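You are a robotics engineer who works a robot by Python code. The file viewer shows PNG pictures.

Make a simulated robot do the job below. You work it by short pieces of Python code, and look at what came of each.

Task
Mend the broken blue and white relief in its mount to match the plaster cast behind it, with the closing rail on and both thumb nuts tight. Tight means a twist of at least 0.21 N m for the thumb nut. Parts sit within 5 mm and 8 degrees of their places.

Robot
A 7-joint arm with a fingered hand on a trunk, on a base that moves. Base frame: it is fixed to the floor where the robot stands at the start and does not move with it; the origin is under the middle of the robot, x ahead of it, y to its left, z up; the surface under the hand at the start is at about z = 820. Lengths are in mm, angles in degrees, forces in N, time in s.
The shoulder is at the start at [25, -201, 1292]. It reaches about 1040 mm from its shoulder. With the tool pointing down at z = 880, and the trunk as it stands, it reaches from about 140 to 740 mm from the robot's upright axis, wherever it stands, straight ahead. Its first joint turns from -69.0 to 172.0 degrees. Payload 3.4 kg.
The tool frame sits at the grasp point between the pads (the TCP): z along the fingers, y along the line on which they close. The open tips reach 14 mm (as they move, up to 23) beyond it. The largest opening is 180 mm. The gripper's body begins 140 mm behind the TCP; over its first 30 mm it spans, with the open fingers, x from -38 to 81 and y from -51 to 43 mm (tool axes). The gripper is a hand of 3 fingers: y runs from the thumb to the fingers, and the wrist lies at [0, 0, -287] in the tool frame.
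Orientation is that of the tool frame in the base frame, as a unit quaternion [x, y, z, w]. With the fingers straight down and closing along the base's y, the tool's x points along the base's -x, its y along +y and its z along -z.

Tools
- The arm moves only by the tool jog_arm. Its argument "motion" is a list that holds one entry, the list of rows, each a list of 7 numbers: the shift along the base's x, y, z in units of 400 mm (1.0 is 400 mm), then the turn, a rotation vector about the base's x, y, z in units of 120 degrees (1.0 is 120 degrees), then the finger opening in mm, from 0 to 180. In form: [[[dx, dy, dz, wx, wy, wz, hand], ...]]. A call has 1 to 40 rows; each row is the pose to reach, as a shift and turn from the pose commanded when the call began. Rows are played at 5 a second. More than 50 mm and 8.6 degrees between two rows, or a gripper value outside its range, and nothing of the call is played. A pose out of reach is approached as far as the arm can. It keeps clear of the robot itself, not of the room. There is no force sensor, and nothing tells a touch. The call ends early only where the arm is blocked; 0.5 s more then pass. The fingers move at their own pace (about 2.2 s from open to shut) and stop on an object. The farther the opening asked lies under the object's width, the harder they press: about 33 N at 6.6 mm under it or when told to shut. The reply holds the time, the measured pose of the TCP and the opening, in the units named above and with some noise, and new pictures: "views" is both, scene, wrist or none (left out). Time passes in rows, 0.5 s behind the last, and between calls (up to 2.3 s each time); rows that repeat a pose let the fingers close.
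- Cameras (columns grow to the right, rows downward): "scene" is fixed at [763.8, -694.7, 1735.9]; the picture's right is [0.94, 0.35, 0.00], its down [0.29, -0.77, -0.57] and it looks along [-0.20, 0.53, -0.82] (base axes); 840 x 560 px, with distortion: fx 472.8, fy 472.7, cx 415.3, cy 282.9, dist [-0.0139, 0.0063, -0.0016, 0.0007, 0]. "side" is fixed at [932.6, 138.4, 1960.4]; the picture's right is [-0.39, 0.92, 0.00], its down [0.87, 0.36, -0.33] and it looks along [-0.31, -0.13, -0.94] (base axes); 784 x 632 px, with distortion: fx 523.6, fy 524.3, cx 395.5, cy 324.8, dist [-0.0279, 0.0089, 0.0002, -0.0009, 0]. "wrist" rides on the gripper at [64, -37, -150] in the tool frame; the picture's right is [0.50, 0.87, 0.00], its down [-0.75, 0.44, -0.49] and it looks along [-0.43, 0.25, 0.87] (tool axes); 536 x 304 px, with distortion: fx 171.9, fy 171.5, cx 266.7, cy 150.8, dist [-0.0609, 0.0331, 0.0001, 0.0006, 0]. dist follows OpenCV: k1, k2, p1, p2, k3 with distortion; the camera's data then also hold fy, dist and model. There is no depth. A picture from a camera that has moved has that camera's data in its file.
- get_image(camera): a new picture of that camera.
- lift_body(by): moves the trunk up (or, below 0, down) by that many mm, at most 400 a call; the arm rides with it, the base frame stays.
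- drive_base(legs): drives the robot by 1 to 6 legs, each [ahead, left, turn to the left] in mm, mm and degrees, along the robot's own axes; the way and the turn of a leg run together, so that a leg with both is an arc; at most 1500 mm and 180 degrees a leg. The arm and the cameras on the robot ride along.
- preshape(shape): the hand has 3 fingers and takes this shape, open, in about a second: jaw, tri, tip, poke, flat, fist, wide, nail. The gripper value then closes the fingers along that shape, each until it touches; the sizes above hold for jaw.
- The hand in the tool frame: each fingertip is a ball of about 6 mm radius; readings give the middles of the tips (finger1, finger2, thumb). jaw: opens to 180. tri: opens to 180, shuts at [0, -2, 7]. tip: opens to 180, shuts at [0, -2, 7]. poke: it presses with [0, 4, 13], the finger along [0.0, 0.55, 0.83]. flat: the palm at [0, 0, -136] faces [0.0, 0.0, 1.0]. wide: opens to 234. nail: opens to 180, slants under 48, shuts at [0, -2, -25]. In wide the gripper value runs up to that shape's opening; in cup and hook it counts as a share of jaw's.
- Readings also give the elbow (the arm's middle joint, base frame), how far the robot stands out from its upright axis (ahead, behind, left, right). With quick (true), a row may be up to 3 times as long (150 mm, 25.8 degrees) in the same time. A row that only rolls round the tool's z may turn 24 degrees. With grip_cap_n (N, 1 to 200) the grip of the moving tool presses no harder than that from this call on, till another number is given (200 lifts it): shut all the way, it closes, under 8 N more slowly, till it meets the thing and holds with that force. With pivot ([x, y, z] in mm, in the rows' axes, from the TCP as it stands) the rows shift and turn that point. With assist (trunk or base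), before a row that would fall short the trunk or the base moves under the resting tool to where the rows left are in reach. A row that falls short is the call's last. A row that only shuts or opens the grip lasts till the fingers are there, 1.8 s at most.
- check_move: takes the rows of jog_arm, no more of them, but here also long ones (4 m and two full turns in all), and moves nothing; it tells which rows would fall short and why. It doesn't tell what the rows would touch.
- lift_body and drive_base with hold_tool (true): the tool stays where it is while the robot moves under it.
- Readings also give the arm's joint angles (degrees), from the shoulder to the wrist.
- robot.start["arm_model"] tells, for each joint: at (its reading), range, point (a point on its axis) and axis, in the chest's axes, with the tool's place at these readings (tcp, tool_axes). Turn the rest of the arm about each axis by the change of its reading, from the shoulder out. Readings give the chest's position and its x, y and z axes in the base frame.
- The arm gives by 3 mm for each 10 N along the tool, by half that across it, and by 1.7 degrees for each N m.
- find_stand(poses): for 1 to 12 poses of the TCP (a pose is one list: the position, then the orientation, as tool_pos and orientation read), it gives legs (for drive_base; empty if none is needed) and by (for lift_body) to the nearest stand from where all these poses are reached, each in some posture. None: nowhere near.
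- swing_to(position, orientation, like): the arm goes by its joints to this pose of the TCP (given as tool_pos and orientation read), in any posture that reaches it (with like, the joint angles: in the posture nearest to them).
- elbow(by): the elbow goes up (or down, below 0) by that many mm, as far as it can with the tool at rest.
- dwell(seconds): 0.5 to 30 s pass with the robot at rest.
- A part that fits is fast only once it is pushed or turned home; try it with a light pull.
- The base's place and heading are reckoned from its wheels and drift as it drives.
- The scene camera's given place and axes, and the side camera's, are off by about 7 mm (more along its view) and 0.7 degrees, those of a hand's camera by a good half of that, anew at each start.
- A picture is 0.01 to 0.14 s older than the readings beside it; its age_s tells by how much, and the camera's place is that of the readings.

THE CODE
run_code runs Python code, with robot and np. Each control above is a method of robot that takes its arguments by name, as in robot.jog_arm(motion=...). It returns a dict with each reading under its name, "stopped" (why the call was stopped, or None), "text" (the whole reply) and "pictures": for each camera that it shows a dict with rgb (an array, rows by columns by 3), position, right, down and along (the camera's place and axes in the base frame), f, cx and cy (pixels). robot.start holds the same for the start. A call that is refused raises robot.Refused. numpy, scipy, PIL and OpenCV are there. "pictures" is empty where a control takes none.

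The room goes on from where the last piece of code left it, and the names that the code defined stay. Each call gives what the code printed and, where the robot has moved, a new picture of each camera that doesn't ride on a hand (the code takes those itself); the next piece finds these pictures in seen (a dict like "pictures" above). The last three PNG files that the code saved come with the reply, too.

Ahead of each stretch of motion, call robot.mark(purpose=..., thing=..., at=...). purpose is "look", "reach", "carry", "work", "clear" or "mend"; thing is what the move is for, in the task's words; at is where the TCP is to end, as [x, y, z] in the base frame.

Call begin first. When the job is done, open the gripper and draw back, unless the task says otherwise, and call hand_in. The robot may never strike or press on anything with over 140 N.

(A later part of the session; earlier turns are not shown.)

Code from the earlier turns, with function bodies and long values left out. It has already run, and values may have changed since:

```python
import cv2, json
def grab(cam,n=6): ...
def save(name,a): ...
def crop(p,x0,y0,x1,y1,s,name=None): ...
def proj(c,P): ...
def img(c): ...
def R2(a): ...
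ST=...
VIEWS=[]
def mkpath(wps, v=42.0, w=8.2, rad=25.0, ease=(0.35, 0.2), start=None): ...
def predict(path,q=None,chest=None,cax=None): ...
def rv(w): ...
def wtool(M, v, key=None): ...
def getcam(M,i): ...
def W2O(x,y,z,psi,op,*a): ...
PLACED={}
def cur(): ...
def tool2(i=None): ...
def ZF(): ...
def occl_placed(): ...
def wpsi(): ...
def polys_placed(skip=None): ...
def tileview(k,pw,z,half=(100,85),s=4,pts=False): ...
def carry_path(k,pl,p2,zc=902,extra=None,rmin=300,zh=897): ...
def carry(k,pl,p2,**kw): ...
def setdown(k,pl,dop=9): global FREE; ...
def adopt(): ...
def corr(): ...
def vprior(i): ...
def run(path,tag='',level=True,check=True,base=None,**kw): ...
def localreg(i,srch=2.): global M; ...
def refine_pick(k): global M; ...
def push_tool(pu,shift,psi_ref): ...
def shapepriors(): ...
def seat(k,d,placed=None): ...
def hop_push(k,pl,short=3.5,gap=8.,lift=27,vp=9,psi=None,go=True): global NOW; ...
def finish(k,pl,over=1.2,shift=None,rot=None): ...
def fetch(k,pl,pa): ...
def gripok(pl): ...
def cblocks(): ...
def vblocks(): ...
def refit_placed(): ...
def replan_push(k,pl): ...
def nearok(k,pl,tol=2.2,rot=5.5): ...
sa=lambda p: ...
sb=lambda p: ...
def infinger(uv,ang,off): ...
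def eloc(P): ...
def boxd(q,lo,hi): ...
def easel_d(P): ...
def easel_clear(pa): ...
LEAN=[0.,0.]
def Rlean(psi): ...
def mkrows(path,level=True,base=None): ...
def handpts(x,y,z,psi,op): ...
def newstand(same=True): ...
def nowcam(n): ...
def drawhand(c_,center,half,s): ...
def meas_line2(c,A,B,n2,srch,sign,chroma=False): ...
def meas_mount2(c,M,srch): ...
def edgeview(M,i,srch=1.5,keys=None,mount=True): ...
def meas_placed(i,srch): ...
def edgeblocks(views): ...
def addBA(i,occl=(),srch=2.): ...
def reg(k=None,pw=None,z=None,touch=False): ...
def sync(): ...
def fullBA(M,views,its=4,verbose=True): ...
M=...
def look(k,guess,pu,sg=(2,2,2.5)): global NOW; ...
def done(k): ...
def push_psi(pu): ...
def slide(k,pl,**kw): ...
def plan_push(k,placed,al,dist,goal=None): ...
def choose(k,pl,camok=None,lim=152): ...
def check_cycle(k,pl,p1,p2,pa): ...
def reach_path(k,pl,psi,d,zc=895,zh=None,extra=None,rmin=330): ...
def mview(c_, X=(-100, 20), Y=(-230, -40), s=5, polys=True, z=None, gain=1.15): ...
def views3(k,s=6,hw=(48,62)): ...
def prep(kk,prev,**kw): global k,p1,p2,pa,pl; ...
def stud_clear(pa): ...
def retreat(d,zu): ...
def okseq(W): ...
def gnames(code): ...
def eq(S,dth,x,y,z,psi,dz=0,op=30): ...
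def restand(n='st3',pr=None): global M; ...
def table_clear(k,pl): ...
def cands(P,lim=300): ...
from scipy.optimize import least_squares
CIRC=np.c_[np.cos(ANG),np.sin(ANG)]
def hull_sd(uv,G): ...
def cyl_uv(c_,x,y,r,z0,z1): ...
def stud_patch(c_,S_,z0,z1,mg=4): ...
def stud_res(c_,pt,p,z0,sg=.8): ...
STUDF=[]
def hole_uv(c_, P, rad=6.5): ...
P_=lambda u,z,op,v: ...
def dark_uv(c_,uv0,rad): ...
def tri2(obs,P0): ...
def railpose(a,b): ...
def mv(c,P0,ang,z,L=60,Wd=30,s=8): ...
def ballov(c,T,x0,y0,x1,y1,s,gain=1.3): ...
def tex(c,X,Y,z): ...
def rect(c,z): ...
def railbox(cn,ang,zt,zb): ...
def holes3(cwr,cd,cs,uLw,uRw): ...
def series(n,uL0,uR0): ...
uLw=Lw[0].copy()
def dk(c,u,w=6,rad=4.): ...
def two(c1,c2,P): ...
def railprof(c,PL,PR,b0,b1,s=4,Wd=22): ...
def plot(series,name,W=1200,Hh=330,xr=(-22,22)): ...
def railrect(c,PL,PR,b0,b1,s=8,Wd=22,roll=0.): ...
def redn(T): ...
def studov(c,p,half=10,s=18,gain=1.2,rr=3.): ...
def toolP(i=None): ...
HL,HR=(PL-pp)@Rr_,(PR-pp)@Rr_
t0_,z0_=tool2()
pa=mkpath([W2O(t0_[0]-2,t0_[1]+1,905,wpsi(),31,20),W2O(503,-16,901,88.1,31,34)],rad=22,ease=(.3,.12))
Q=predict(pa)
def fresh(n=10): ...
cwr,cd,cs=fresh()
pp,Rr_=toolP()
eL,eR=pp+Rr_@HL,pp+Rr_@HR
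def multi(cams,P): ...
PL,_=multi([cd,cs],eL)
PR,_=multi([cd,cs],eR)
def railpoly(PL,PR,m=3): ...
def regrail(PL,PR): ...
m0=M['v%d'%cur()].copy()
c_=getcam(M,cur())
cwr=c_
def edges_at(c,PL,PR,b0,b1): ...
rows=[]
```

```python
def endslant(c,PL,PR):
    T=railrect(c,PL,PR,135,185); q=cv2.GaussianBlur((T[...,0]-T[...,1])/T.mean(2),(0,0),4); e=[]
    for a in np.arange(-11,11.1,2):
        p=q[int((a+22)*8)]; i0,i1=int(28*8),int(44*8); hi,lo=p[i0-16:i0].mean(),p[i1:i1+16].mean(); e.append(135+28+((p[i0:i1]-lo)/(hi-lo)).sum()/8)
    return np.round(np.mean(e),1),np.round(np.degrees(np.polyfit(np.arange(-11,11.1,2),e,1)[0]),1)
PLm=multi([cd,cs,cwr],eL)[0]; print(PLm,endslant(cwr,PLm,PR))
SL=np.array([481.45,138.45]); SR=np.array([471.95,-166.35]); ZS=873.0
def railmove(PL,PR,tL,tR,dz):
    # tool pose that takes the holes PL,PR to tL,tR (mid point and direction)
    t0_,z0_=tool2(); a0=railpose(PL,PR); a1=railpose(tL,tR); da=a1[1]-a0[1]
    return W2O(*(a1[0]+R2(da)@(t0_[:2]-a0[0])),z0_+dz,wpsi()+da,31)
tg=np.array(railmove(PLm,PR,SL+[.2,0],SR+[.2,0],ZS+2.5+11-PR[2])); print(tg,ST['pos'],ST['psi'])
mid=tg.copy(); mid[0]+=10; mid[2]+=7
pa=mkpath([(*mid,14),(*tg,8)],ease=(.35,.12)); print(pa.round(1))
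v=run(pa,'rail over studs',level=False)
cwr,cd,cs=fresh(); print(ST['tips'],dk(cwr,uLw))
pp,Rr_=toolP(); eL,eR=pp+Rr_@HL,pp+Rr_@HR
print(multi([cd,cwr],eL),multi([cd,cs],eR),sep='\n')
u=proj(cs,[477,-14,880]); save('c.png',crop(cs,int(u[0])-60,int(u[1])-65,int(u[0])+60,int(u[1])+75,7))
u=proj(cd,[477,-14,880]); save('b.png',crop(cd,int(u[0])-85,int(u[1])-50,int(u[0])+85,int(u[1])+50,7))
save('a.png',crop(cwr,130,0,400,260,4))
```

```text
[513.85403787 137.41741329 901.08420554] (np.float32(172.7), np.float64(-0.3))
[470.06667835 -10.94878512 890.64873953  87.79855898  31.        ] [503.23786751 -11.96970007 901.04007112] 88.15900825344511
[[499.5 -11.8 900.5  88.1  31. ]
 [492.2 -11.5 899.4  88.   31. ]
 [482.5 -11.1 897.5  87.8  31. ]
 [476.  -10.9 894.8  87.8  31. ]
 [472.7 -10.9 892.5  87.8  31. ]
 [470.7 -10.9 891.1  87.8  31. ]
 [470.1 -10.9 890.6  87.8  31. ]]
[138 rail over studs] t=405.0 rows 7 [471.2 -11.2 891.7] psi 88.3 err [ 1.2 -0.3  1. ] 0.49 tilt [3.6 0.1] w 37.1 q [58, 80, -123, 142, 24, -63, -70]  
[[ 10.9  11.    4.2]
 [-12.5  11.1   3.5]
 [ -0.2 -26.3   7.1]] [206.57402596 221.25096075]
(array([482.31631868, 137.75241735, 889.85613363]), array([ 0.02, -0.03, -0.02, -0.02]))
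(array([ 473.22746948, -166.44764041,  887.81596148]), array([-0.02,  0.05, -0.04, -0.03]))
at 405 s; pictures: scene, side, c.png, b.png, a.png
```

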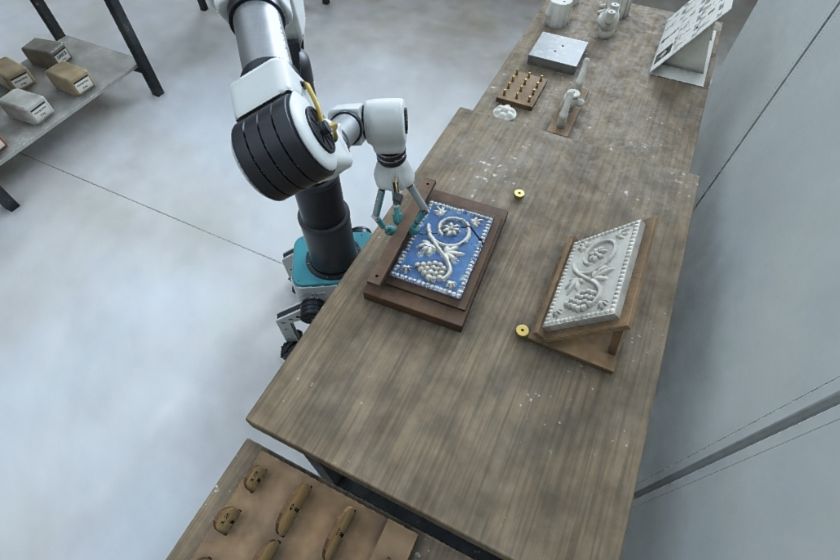

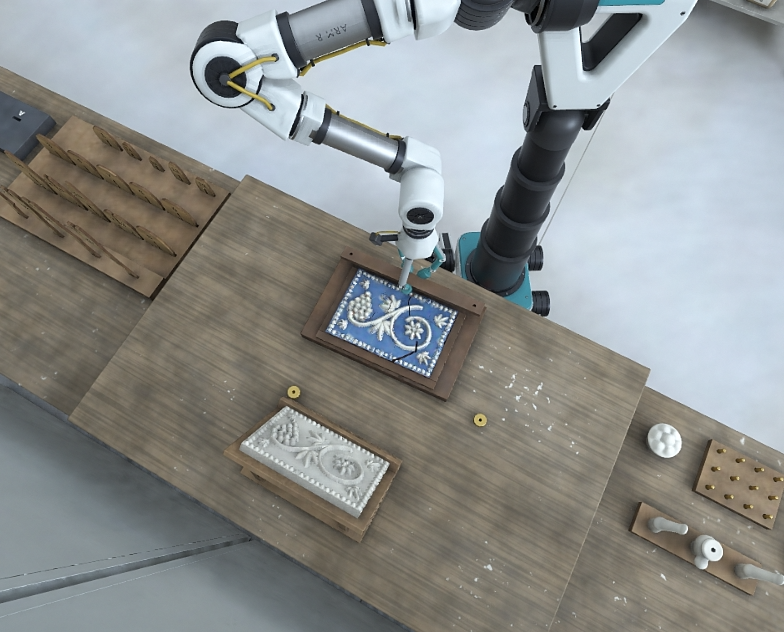

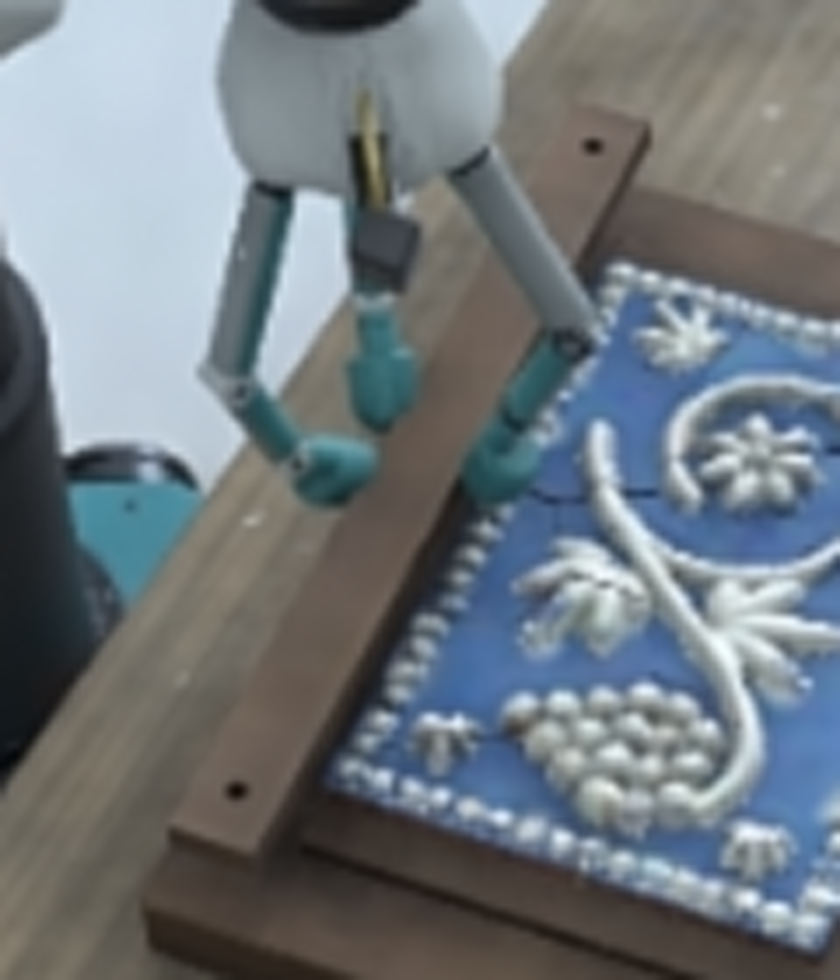

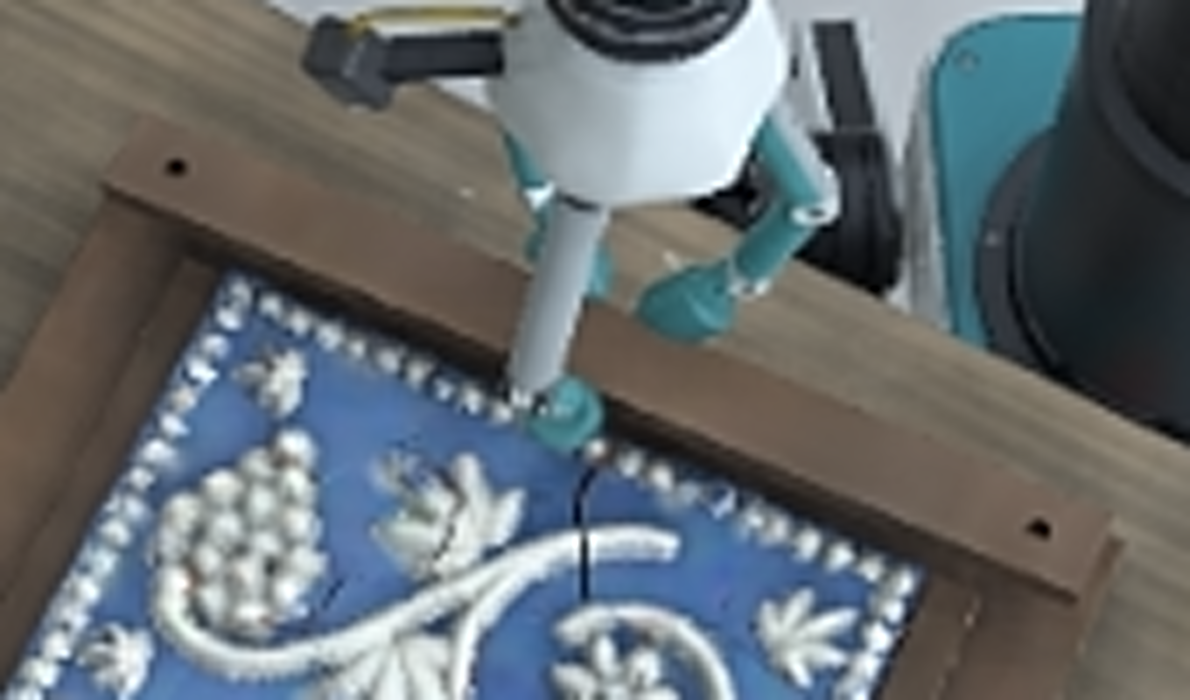

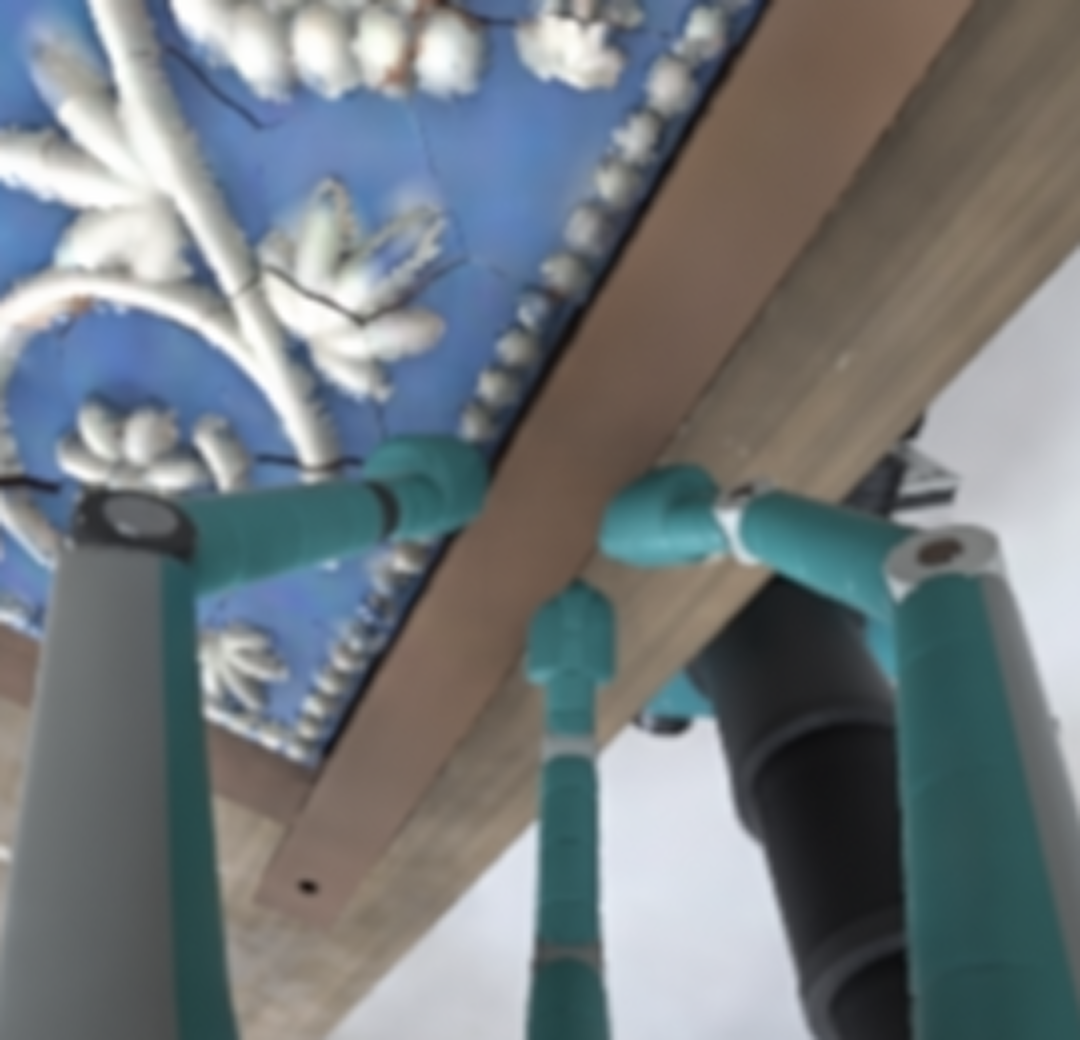

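```python
def holes_now(verbose=True):
    global cwr,cd,cs
    cwr,cd,cs=fresh(6); pp,Rr_=toolP(); eL,eR=pp+Rr_@HL,pp+Rr_@HR
    a=multi([cd,cs,cwr],eL); a2=multi([cd,cs],eL); b=multi([cd,cs],eR)
    if verbose: print('L',a[0].round(2),a[1],'L2',a2[0].round(2),'R',b[0].round(2),b[1],'dL',(a[0][:2]-SL).round(2),'dR',(b[0][:2]-SR).round(2),'gap',round(a[0][2]-11-ZS,1),round(b[0][2]-11-ZS,1),'wpx',dk(cwr,uLw).round(2),'slant',endslant(cwr,a[0],b[0]))
    return a[0],b[0]
PL,PR=holes_now()
def nudge(steps,tag,**kw):
    # steps: list of (dx,dy,dz,dpsi) from the present aim, world axes
    Rz=R2(-M['st3'][2]); pa=np.array([np.r_[ST['pos'][:2]+Rz@np.array(s[:2]),ST['pos'][2]+s[2],ST['psi']+s[3],s[4] if len(s)>4 else ST['open']] for s in steps]); return run(pa,tag,level=False,**kw)
a0=railpose(PL,PR); a1=railpose(SL,SR); d=a1[0]-a0[0]; da=a1[1]-a0[1]; print(d,da)
dz=-(PR[2]-11-ZS-1.0)
v=nudge([(d[0]*f,d[1]*f,dz*f,da*f) for f in (.4,.8,1)],'rail close')
PL,PR=holes_now()
```

```text
L [482.45 137.79 889.73] [ 0.01  0.04 -0.25 -0.18 -0.09 -0.12] L2 [482.72 137.71 889.61] R [ 473.22 -166.45  887.81] [-0.02  0.04 -0.04 -0.03] dL [ 1.   -0.66] dR [ 1.27 -0.1 ] gap 5.7 3.8 wpx [206.58 221.25] slant (np.float32(172.3), np.float64(0.0))
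[-1.13681849  0.37855222] -0.04635553864605413
[139 rail close] t=405.9 rows 3 [470.2 -10.7 888.7] psi 87.6 err [ 0.7 -0.   0.4] -0.61 tilt [3.4 0.1] w 37.1 q [57, 79, -123, 142, 24, -63, -69]  
L [482.88 138.04 886.32] [-0.14  0.13  0.08 -0.23  0.12 -0.01] L2 [482.35 138.21 885.42] R [ 470.84 -165.91  885.57] [-0.02  0.04 -0.03 -0.02] dL [ 1.43 -0.41] dR [-1.11  0.44] gap 2.3 1.6 wpx [206.87 220.79] slant (np.float32(171.4), np.float64(-2.0))
at 406 s; pictures: scene, side
```

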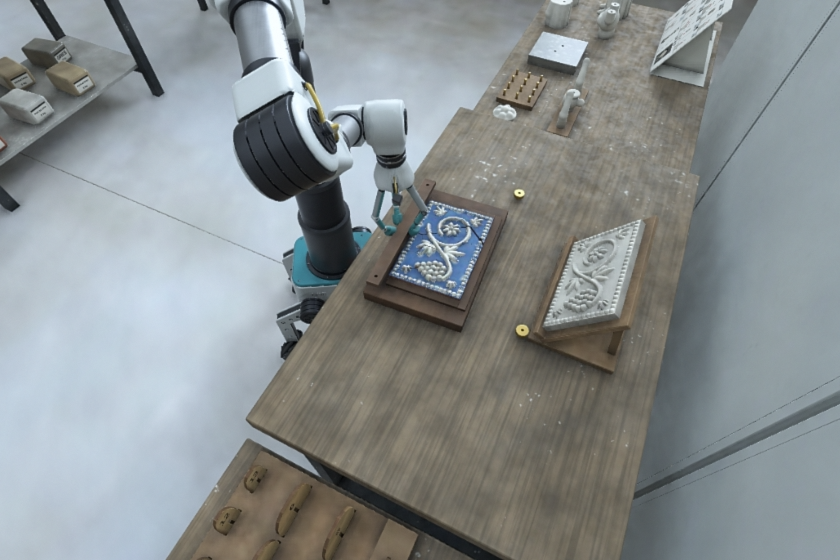

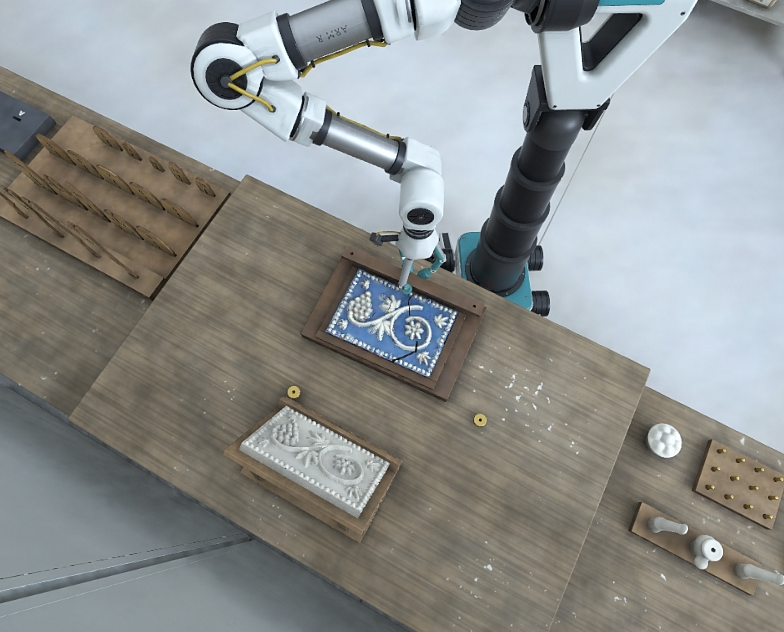

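```python
v=nudge([(0,0,0,.25),(0,0,0,.45),(0,0,0,.45),(0,0,0,.45)],'rail yaw')
PL,PR=holes_now(); print(ST['tips'])
```

```text
[140 rail yaw] t=406.9 rows 4 [469.5 -10.3 886.8] psi 88.2 err [-0.2  0.4 -1.7] 0.07 tilt [ 3.6 -0.2] w 37.2 q [57, 79, -123, 142, 24, -64, -69]  
L [481.89 137.72 885.67] [-0.07  0.07 -0.03 -0.23  0.03 -0.07] L2 [481.67 137.8  884.98] R [ 471.97 -166.32  885.29] [-0.02  0.04 -0.04 -0.02] dL [ 0.44 -0.73] dR [0.02 0.03] gap 1.7 1.3 wpx [206.53 221.1 ] slant (np.float32(171.1), np.float64(3.3))
[[ 10.9  11.    4.2]
 [-11.8  11.2   5. ]
 [  0.1 -26.6   7.5]]
at 407 s; pictures: scene, side
```

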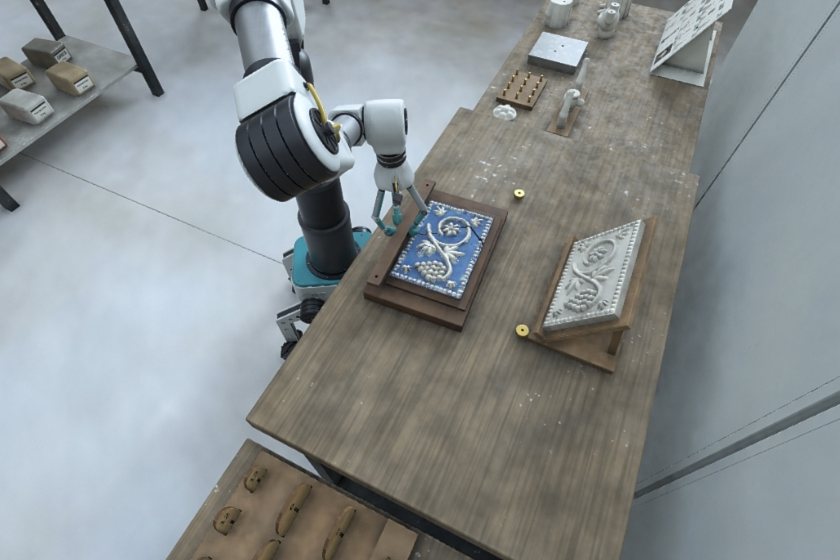

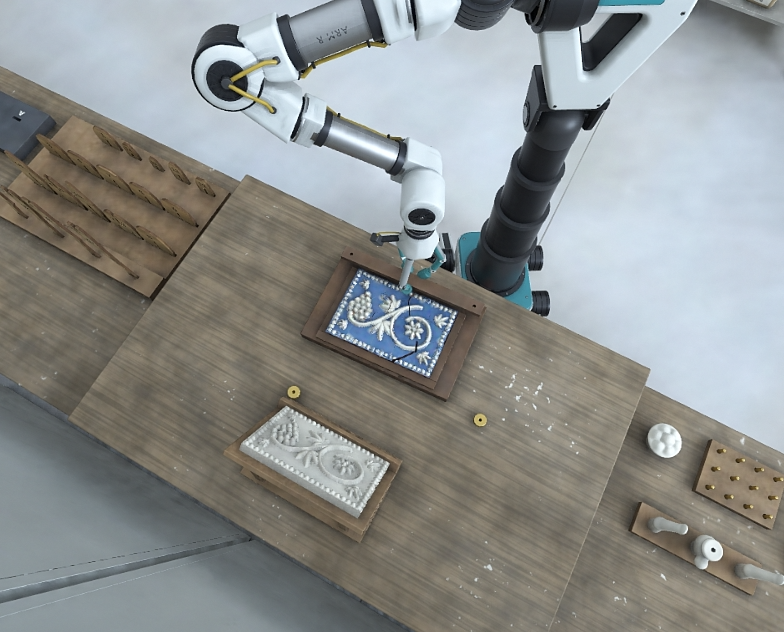

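```python
v=nudge([(-.1,.25,-.8,0),(-.1,.25,-2,0),(-.1,.25,-3,0),(-.1,.25,-3.5,0),(-.1,.25,-3.5,0)],'rail in')
PL,PR=holes_now(); print(ST['tips'],tool2())
def holeview(name='a.png'):
    ims=[]
    for P in (PL,PR):
        row=[]
        for c in (cd,cs)+((cwr,) if P is PL else (cs,)):
            u=np.int32(proj(c,P).round()); row.append(crop(c,u[0]-14,u[1]-14,u[0]+14,u[1]+14,13)*1.5)
        ims.append(np.hstack(row))
    save(name,np.vstack(ims))
holeview()
```

```text
[141 rail in] t=408.2 rows 5 [470.4  -9.6 885.4] psi 88.3 err [0.9 0.7 1.1] 0.11 tilt [ 3.6 -0.2] w 37.7 q [57, 78, -123, 142, 24, -63, -69]  
L [480.95 138.07 883.66] [-0.12  0.1   0.05 -0.24  0.09 -0.03] L2 [480.5  138.22 882.78] R [ 472.48 -165.84  882.03] [-0.01  0.02 -0.02 -0.01] dL [-0.5  -0.38] dR [0.53 0.51] gap -0.3 -2.0 wpx [206.87 221.89] slant (np.float32(171.5), np.float64(2.3))
[[ 10.9  11.    4.2]
 [-11.5  12.5   3.8]
 [ -0.2 -26.4   5.9]] (array([468.36470861, -14.03241203,  88.39617414]), np.float64(884.7023136609786))
at 408 s; pictures: scene, side, a.png
```

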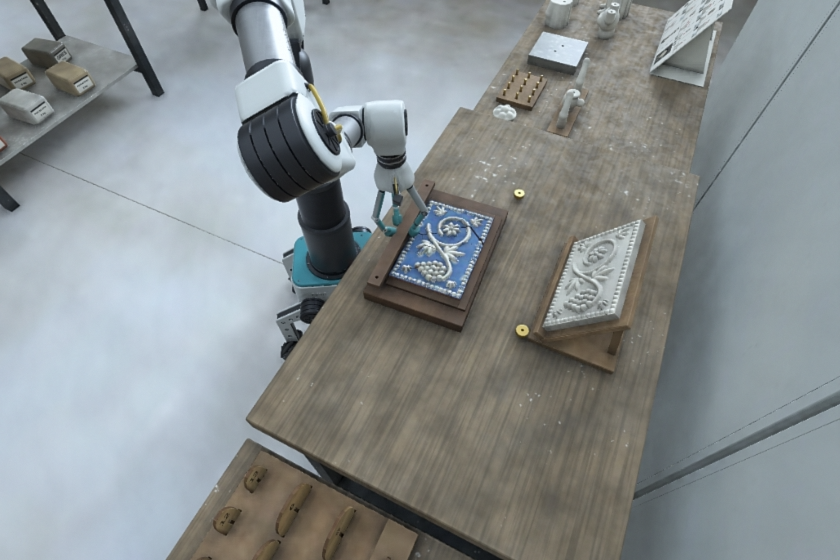

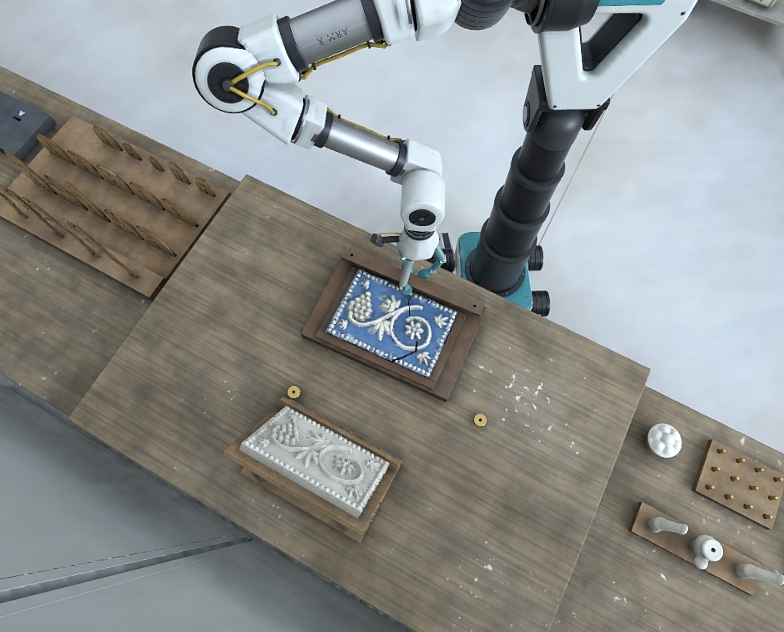

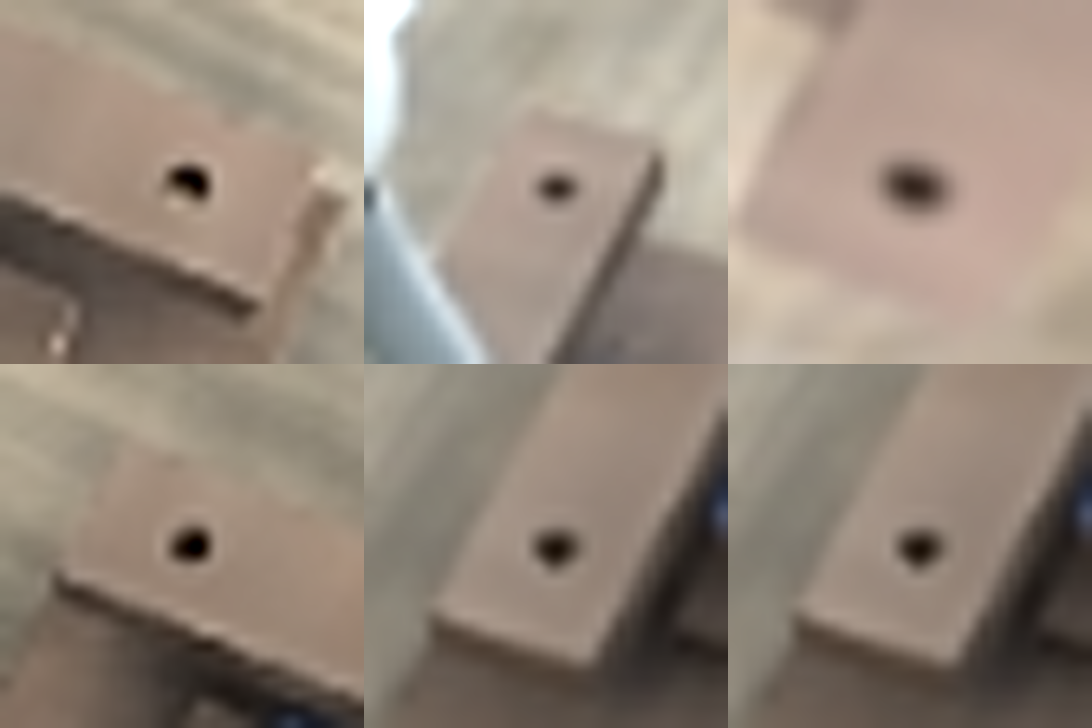

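```python
v=nudge([(0,0,-1,-.05),(0,0,-2.2,-.1),(0,0,-3,-.1),(0,0,-3,-.1)],'rail in2')
PL,PR=holes_now(); print(ST['tips'],tool2())
holeview()
```

```text
[142 rail in2] t=409.0 rows 4 [469.3 -10.7 882.2] psi 88.1 err [-0.5 -0.7  0.5] -0.02 tilt [ 3.5 -0.3] w 37.7 q [57, 78, -123, 141, 24, -63, -69]  
L [480.91 138.29 880.37] [-0.15  0.23 -0.03 -0.06  0.1   0.09] L2 [480.59 138.38 880.29] R [ 472.25 -165.96  879.54] [-0.05  0.09 -0.08 -0.05] dL [-0.54 -0.16] dR [0.3  0.39] gap -3.6 -4.5 wpx [206.94 221.82] slant (np.float32(171.8), np.float64(8.4))
[[ 11.   11.8   3.9]
 [-11.5  12.5   3.8]
 [ -0.2 -26.4   5.9]] (array([468.159488  , -14.29215479,  88.27146389]), np.float64(881.87525015672))
at 409 s; pictures: scene, side, a.png
```

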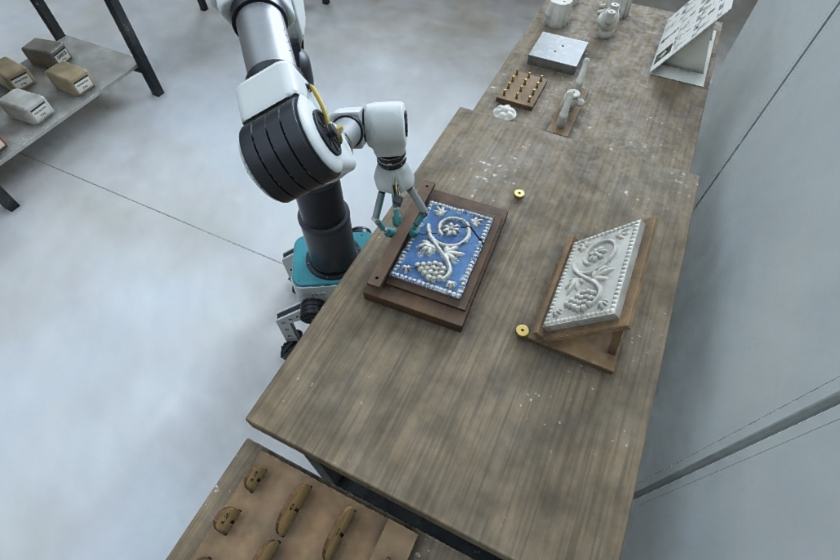

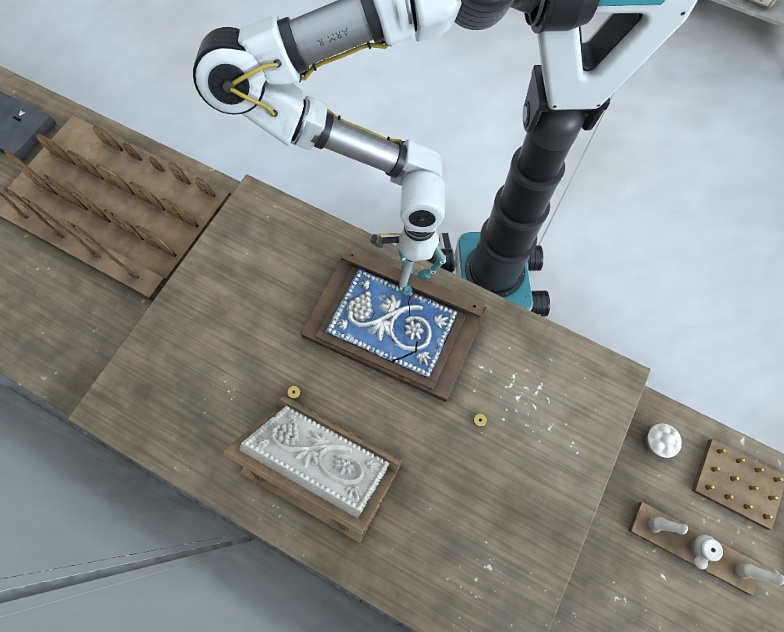

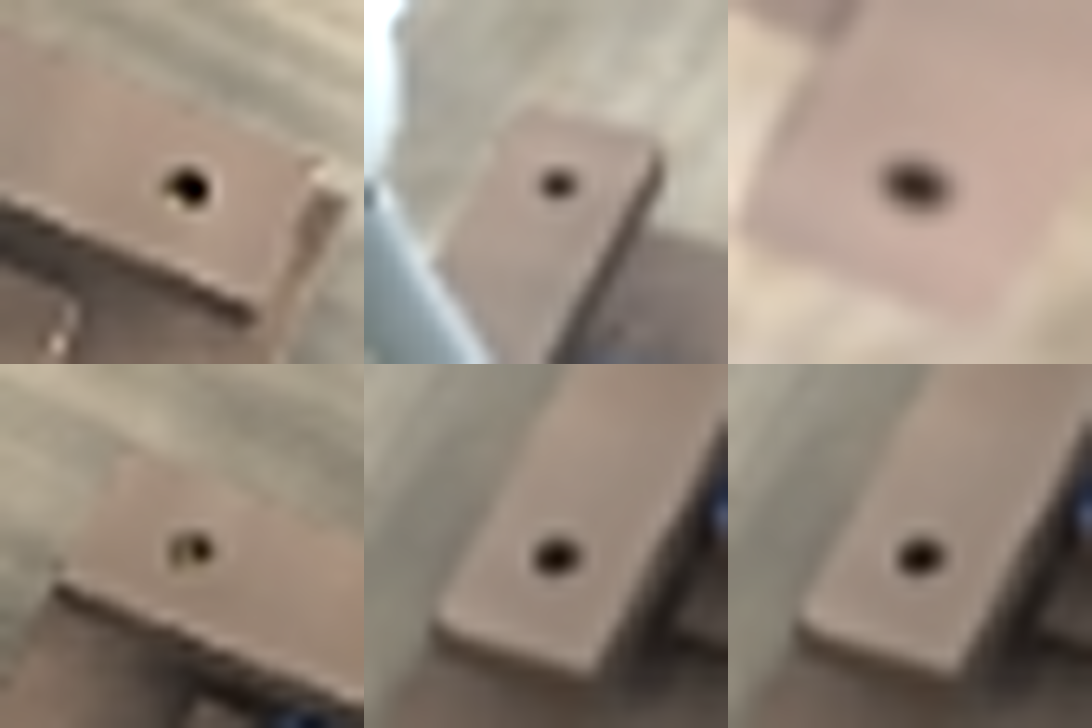

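```python
v=nudge([(0,0,-1,0),(0,0,-1.6,0),(0,0,-1.6,0)],'rail in3',check=False)
print(ST['tips'])
robot.mark(purpose='clear',thing='closing rail',at=[float(x) for x in ST['pos']+[0,0,20]])
v=nudge([(0,0,0,0,49),(0,0,0,0,49),(0,0,4,0,49),(1,0,12,0,49),(2,0,18,0,49),(2,0,20,0,49)],'rail released')
cwr,cd,cs=fresh(6)
u=proj(cs,[477,-14,870]); save('c.png',crop(cs,int(u[0])-60,int(u[1])-65,int(u[0])+60,int(u[1])+75,7))
u=proj(cd,[477,-14,870]); save('b.png',crop(cd,int(u[0])-85,int(u[1])-50,int(u[0])+85,int(u[1])+50,7))
save('a.png',crop(cwr,130,0,400,260,4))
```

```text
[143 rail in3] t=409.7 rows 3 [469.6 -10.2 880.6] psi 88.1 err [-0.1  0.1  0.3] -0.02 tilt [ 3.7 -0.3] w 37.8 q [56, 78, -123, 141, 24, -63, -68]  
[[ 11.   11.8   3.9]
 [-11.5  12.5   3.8]
 [ -0.2 -26.4   5.9]]
[144 rail released] t=412.0 rows 6 [471.4  -9.9 899.8] psi 88.3 err [-0.2  0.4 -0.6] 0.2 tilt [ 3.6 -0.2] w 50.3 q [58, 80, -122, 144, 26, -65, -70]
at 412 s; pictures: scene, side, c.png, b.png, a.png
```

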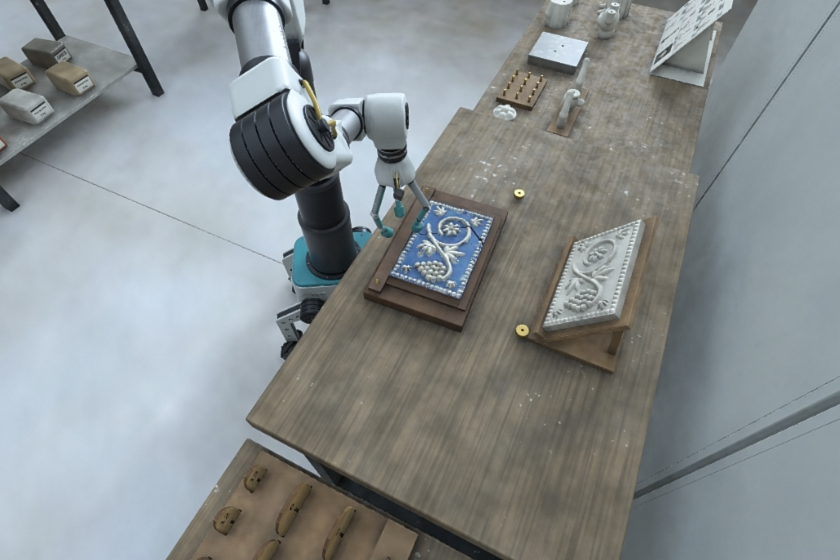

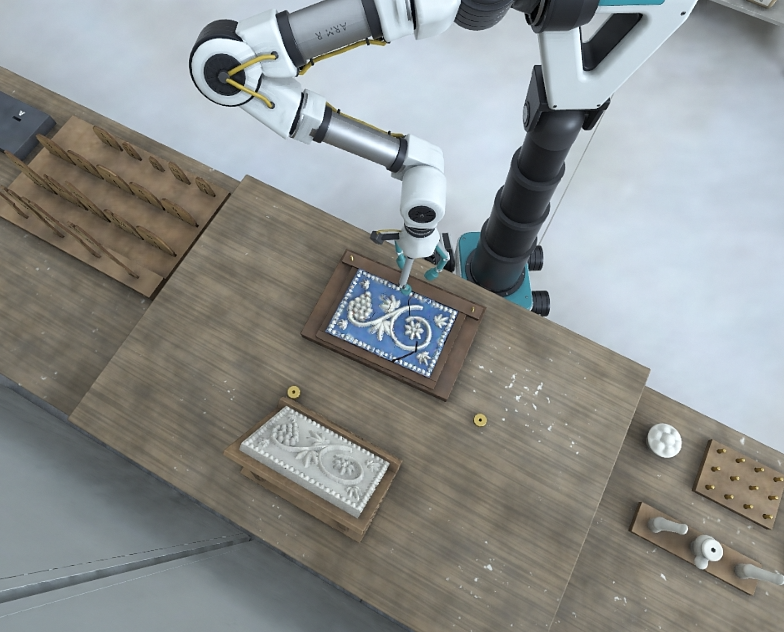

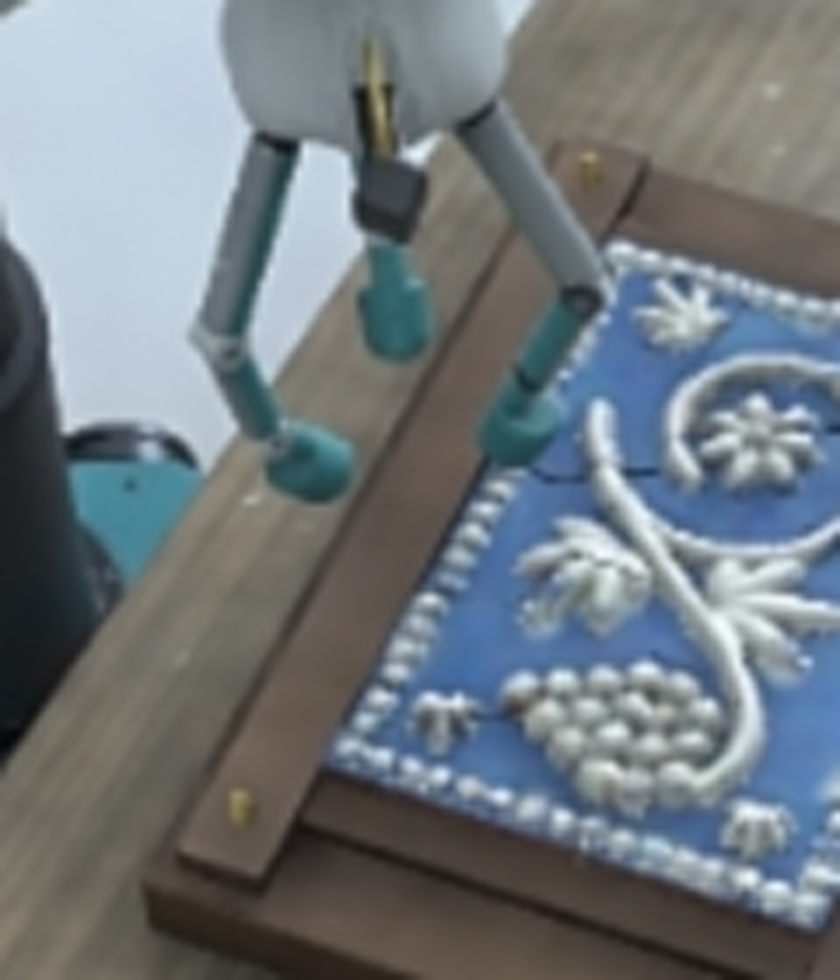

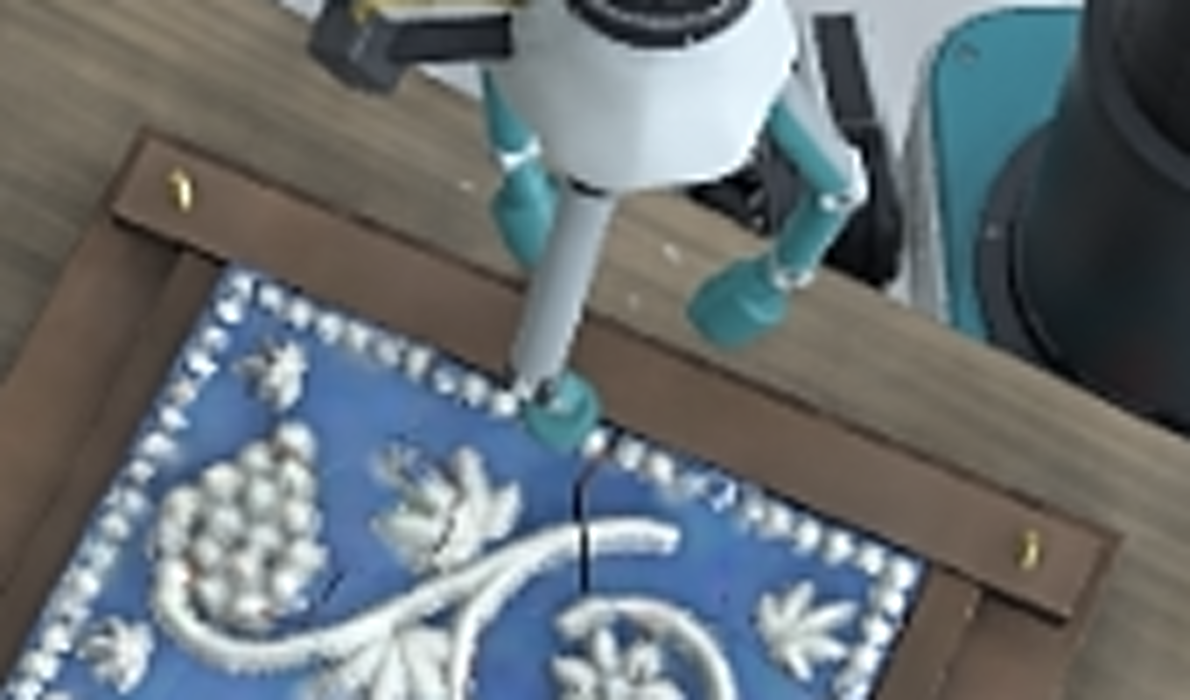

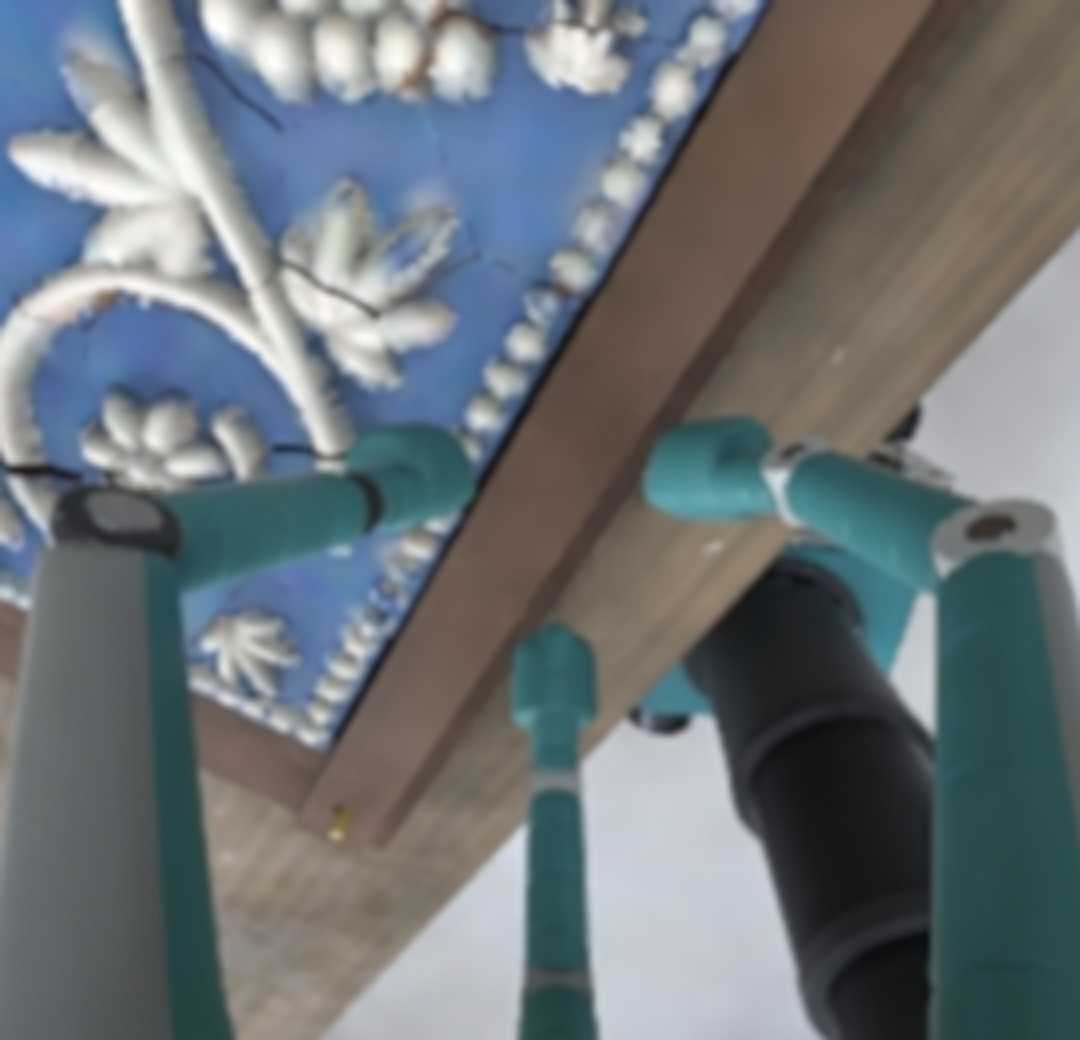

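```python
ZT=ZF()+11.4
PL=np.r_[481.0,138.3,ZT]; PR=np.r_[472.1,-166.1,ZT]
save('a.png',np.vstack([railrect(c,PL,PR,-190,190,s=3.5,Wd=28) for c in (cd,cs,cwr)])*1.4)
for b in [(-168,-158),(-140,-100),(-100,-60),(80,120),(120,140),(160,168)]: print(b,edges_at(cwr,PL,PR,*b),edges_at(cd,PL,PR,*b),edges_at(cs,PL,PR,*b))
print(M['LnutL'],M['LnutR'])
# closest side-on looks at the nuts
cand=[]
for i in range(len(VIEWS)):
    c=getcam(M,i)
    for nm in('LnutL','LnutR'):
        P=np.r_[M[nm][:2],829]; d=P-c['position']; 
        if d@c['along']<50: continue
        u=proj(c,P); 
        if 15<u[0]<520 and 15<u[1]<289 and VIEWS[i]['mask'][int(u[1]),int(u[0])]==0:
            D=np.linalg.norm(d); el=np.degrees(np.arctan2(np.hypot(*d[:2]),-d[2])); cand.append((np.sin(np.radians(el))/D,i,nm,D,el,u))
cand.sort(key=lambda x:-x[0]); ims=[]
for sc,i,nm,D,el,u in cand[:8]:
    print(i,nm,round(D),round(el)); c=getcam(M,i); P=np.r_[M[nm][:2],829]; d=P-c['position']; d/=np.linalg.norm(d); e1=np.cross(d,[0,0,1]); e1/=np.linalg.norm(e1); e2=np.cross(d,e1)
    A,B=np.meshgrid(np.arange(-25,25,1/6),np.arange(-25,25,1/6)); uv=proj(c,P+A[...,None]*e1+B[...,None]*e2); ims.append(cv2.remap(img(c),np.float32(uv[...,0]),np.float32(uv[...,1]),cv2.INTER_CUBIC))
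save('b.png',np.vstack([np.hstack(ims[:4]),np.hstack(ims[4:])])*1.3)
```

```text
code191:15: RuntimeWarning: invalid value encountered in scalar divide
  g=np.abs(np.gradient(ch)); w=np.where(np.abs(xs-sgn*15)<2.2,g,0); w=np.clip(w-.4*w.max(),0,None); out.append((w*xs).sum()/w.sum())
(-168, -158) [nan nan] [-14.52  15.59] [-14.56  15.67]
(-140, -100) [-14.53  15.37] [-14.43  14.97] [-14.4   14.68]
(-100, -60) [-14.46  15.58] [-14.47  16.68] [-14.38  15.9 ]
(80, 120) [-14.39  15.99] [-14.33  15.  ] [-14.23  13.41]
(120, 140) [-14.42  15.62] [-14.33  15.01] [-14.47  14.83]
(160, 168) [-14.57  15.13] [-14.5   15.73] [-14.29  15.34]
[703.67467424 240.63204272] [ 805.79731398 -157.36942925]
131 LnutR 219 44
130 LnutR 219 44
126 LnutR 225 45
128 LnutR 219 44
127 LnutR 220 44
106 LnutL 224 45
76 LnutL 237 48
125 LnutR 228 44
at 412 s; pictures: a.png, b.png
```

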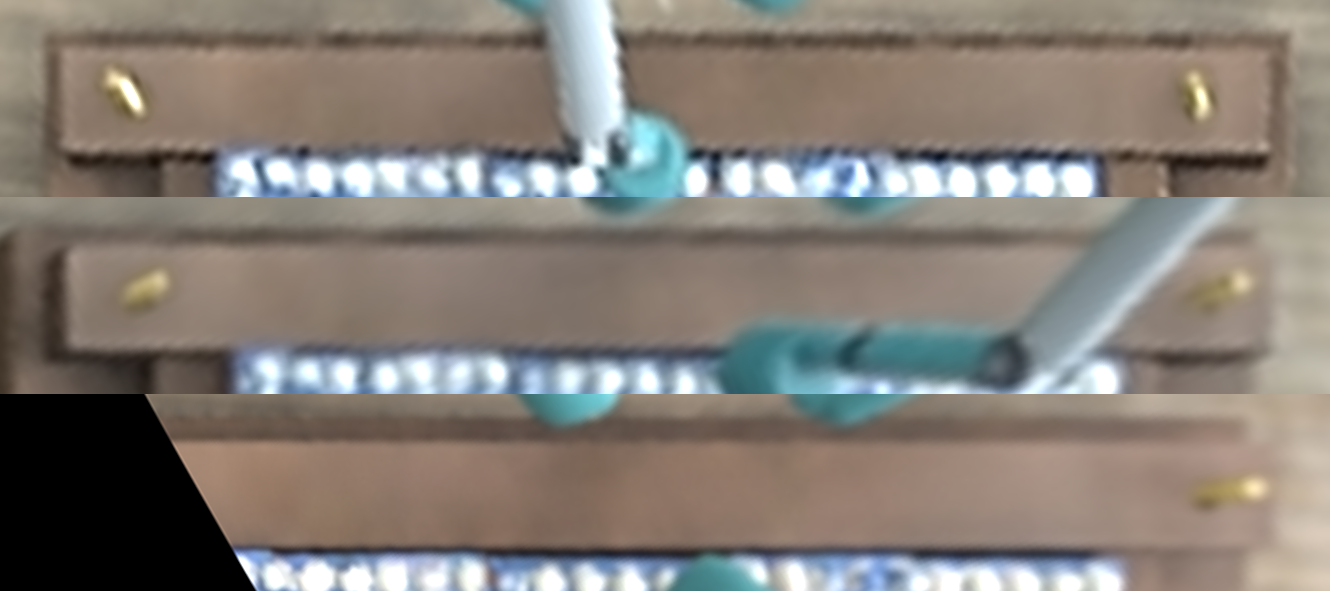

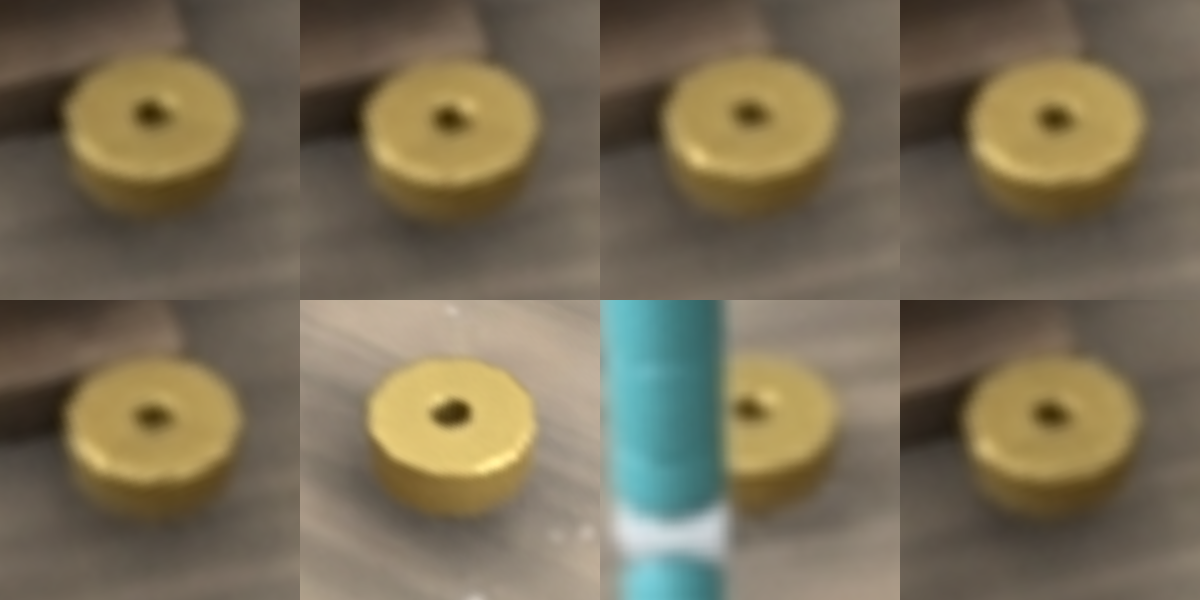

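```python
c2=sorted([x for x in cand if x[4]>55],key=lambda x:-(np.sin(np.radians(x[4]))**4/x[3])); ims=[]
def nutimg(c,P,s=6,half=25,ov=None,gain=1.3):
    d=P-c['position']; d/=np.linalg.norm(d); e1=np.cross(d,[0,0,1]); e1/=np.linalg.norm(e1); e2=np.cross(d,e1)
    A,B=np.meshgrid(np.arange(-half,half,1/s),np.arange(-half,half,1/s)); uv=proj(c,P+A[...,None]*e1+B[...,None]*e2); a=np.clip(cv2.remap(img(c),np.float32(uv[...,0]),np.float32(uv[...,1]),cv2.INTER_CUBIC)*gain,0,255).astype(np.uint8).copy()
    for (r_,z_,col) in (ov or []):
        Q=np.c_[P[:2]+r_*CIRC,np.full(24,z_)]; dd=Q-c['position']; Q=c['position']+dd*(((P-c['position'])@d)/(dd@d))[:,None]-P
        for q in Q: cv2.circle(a,(int(round((q@e1+half)*s)),int(round((q@e2+half)*s))),1,col,-1)
    return a
for sc,i,nm,D,el,u in c2[:11]+[cand[5]]:
    print(i,nm,round(D),round(el)); ims.append(nutimg(getcam(M,i),np.r_[M[nm][:2],829],ov=[(15,837.4,(255,0,0)),(15,820,(0,0,255))]))
save('b.png',np.vstack([np.hstack(ims[:4]),np.hstack(ims[4:8]),np.hstack(ims[8:])]))
```

```text
118 LnutR 375 65
94 LnutR 335 61
4 LnutL 417 68
48 LnutR 317 60
42 LnutL 310 59
5 LnutL 418 68
54 LnutR 442 69
33 LnutR 475 70
29 LnutL 354 59
65 LnutL 400 62
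56 LnutR 411 63
106 LnutL 224 45
at 412 s; pictures: b.png
```

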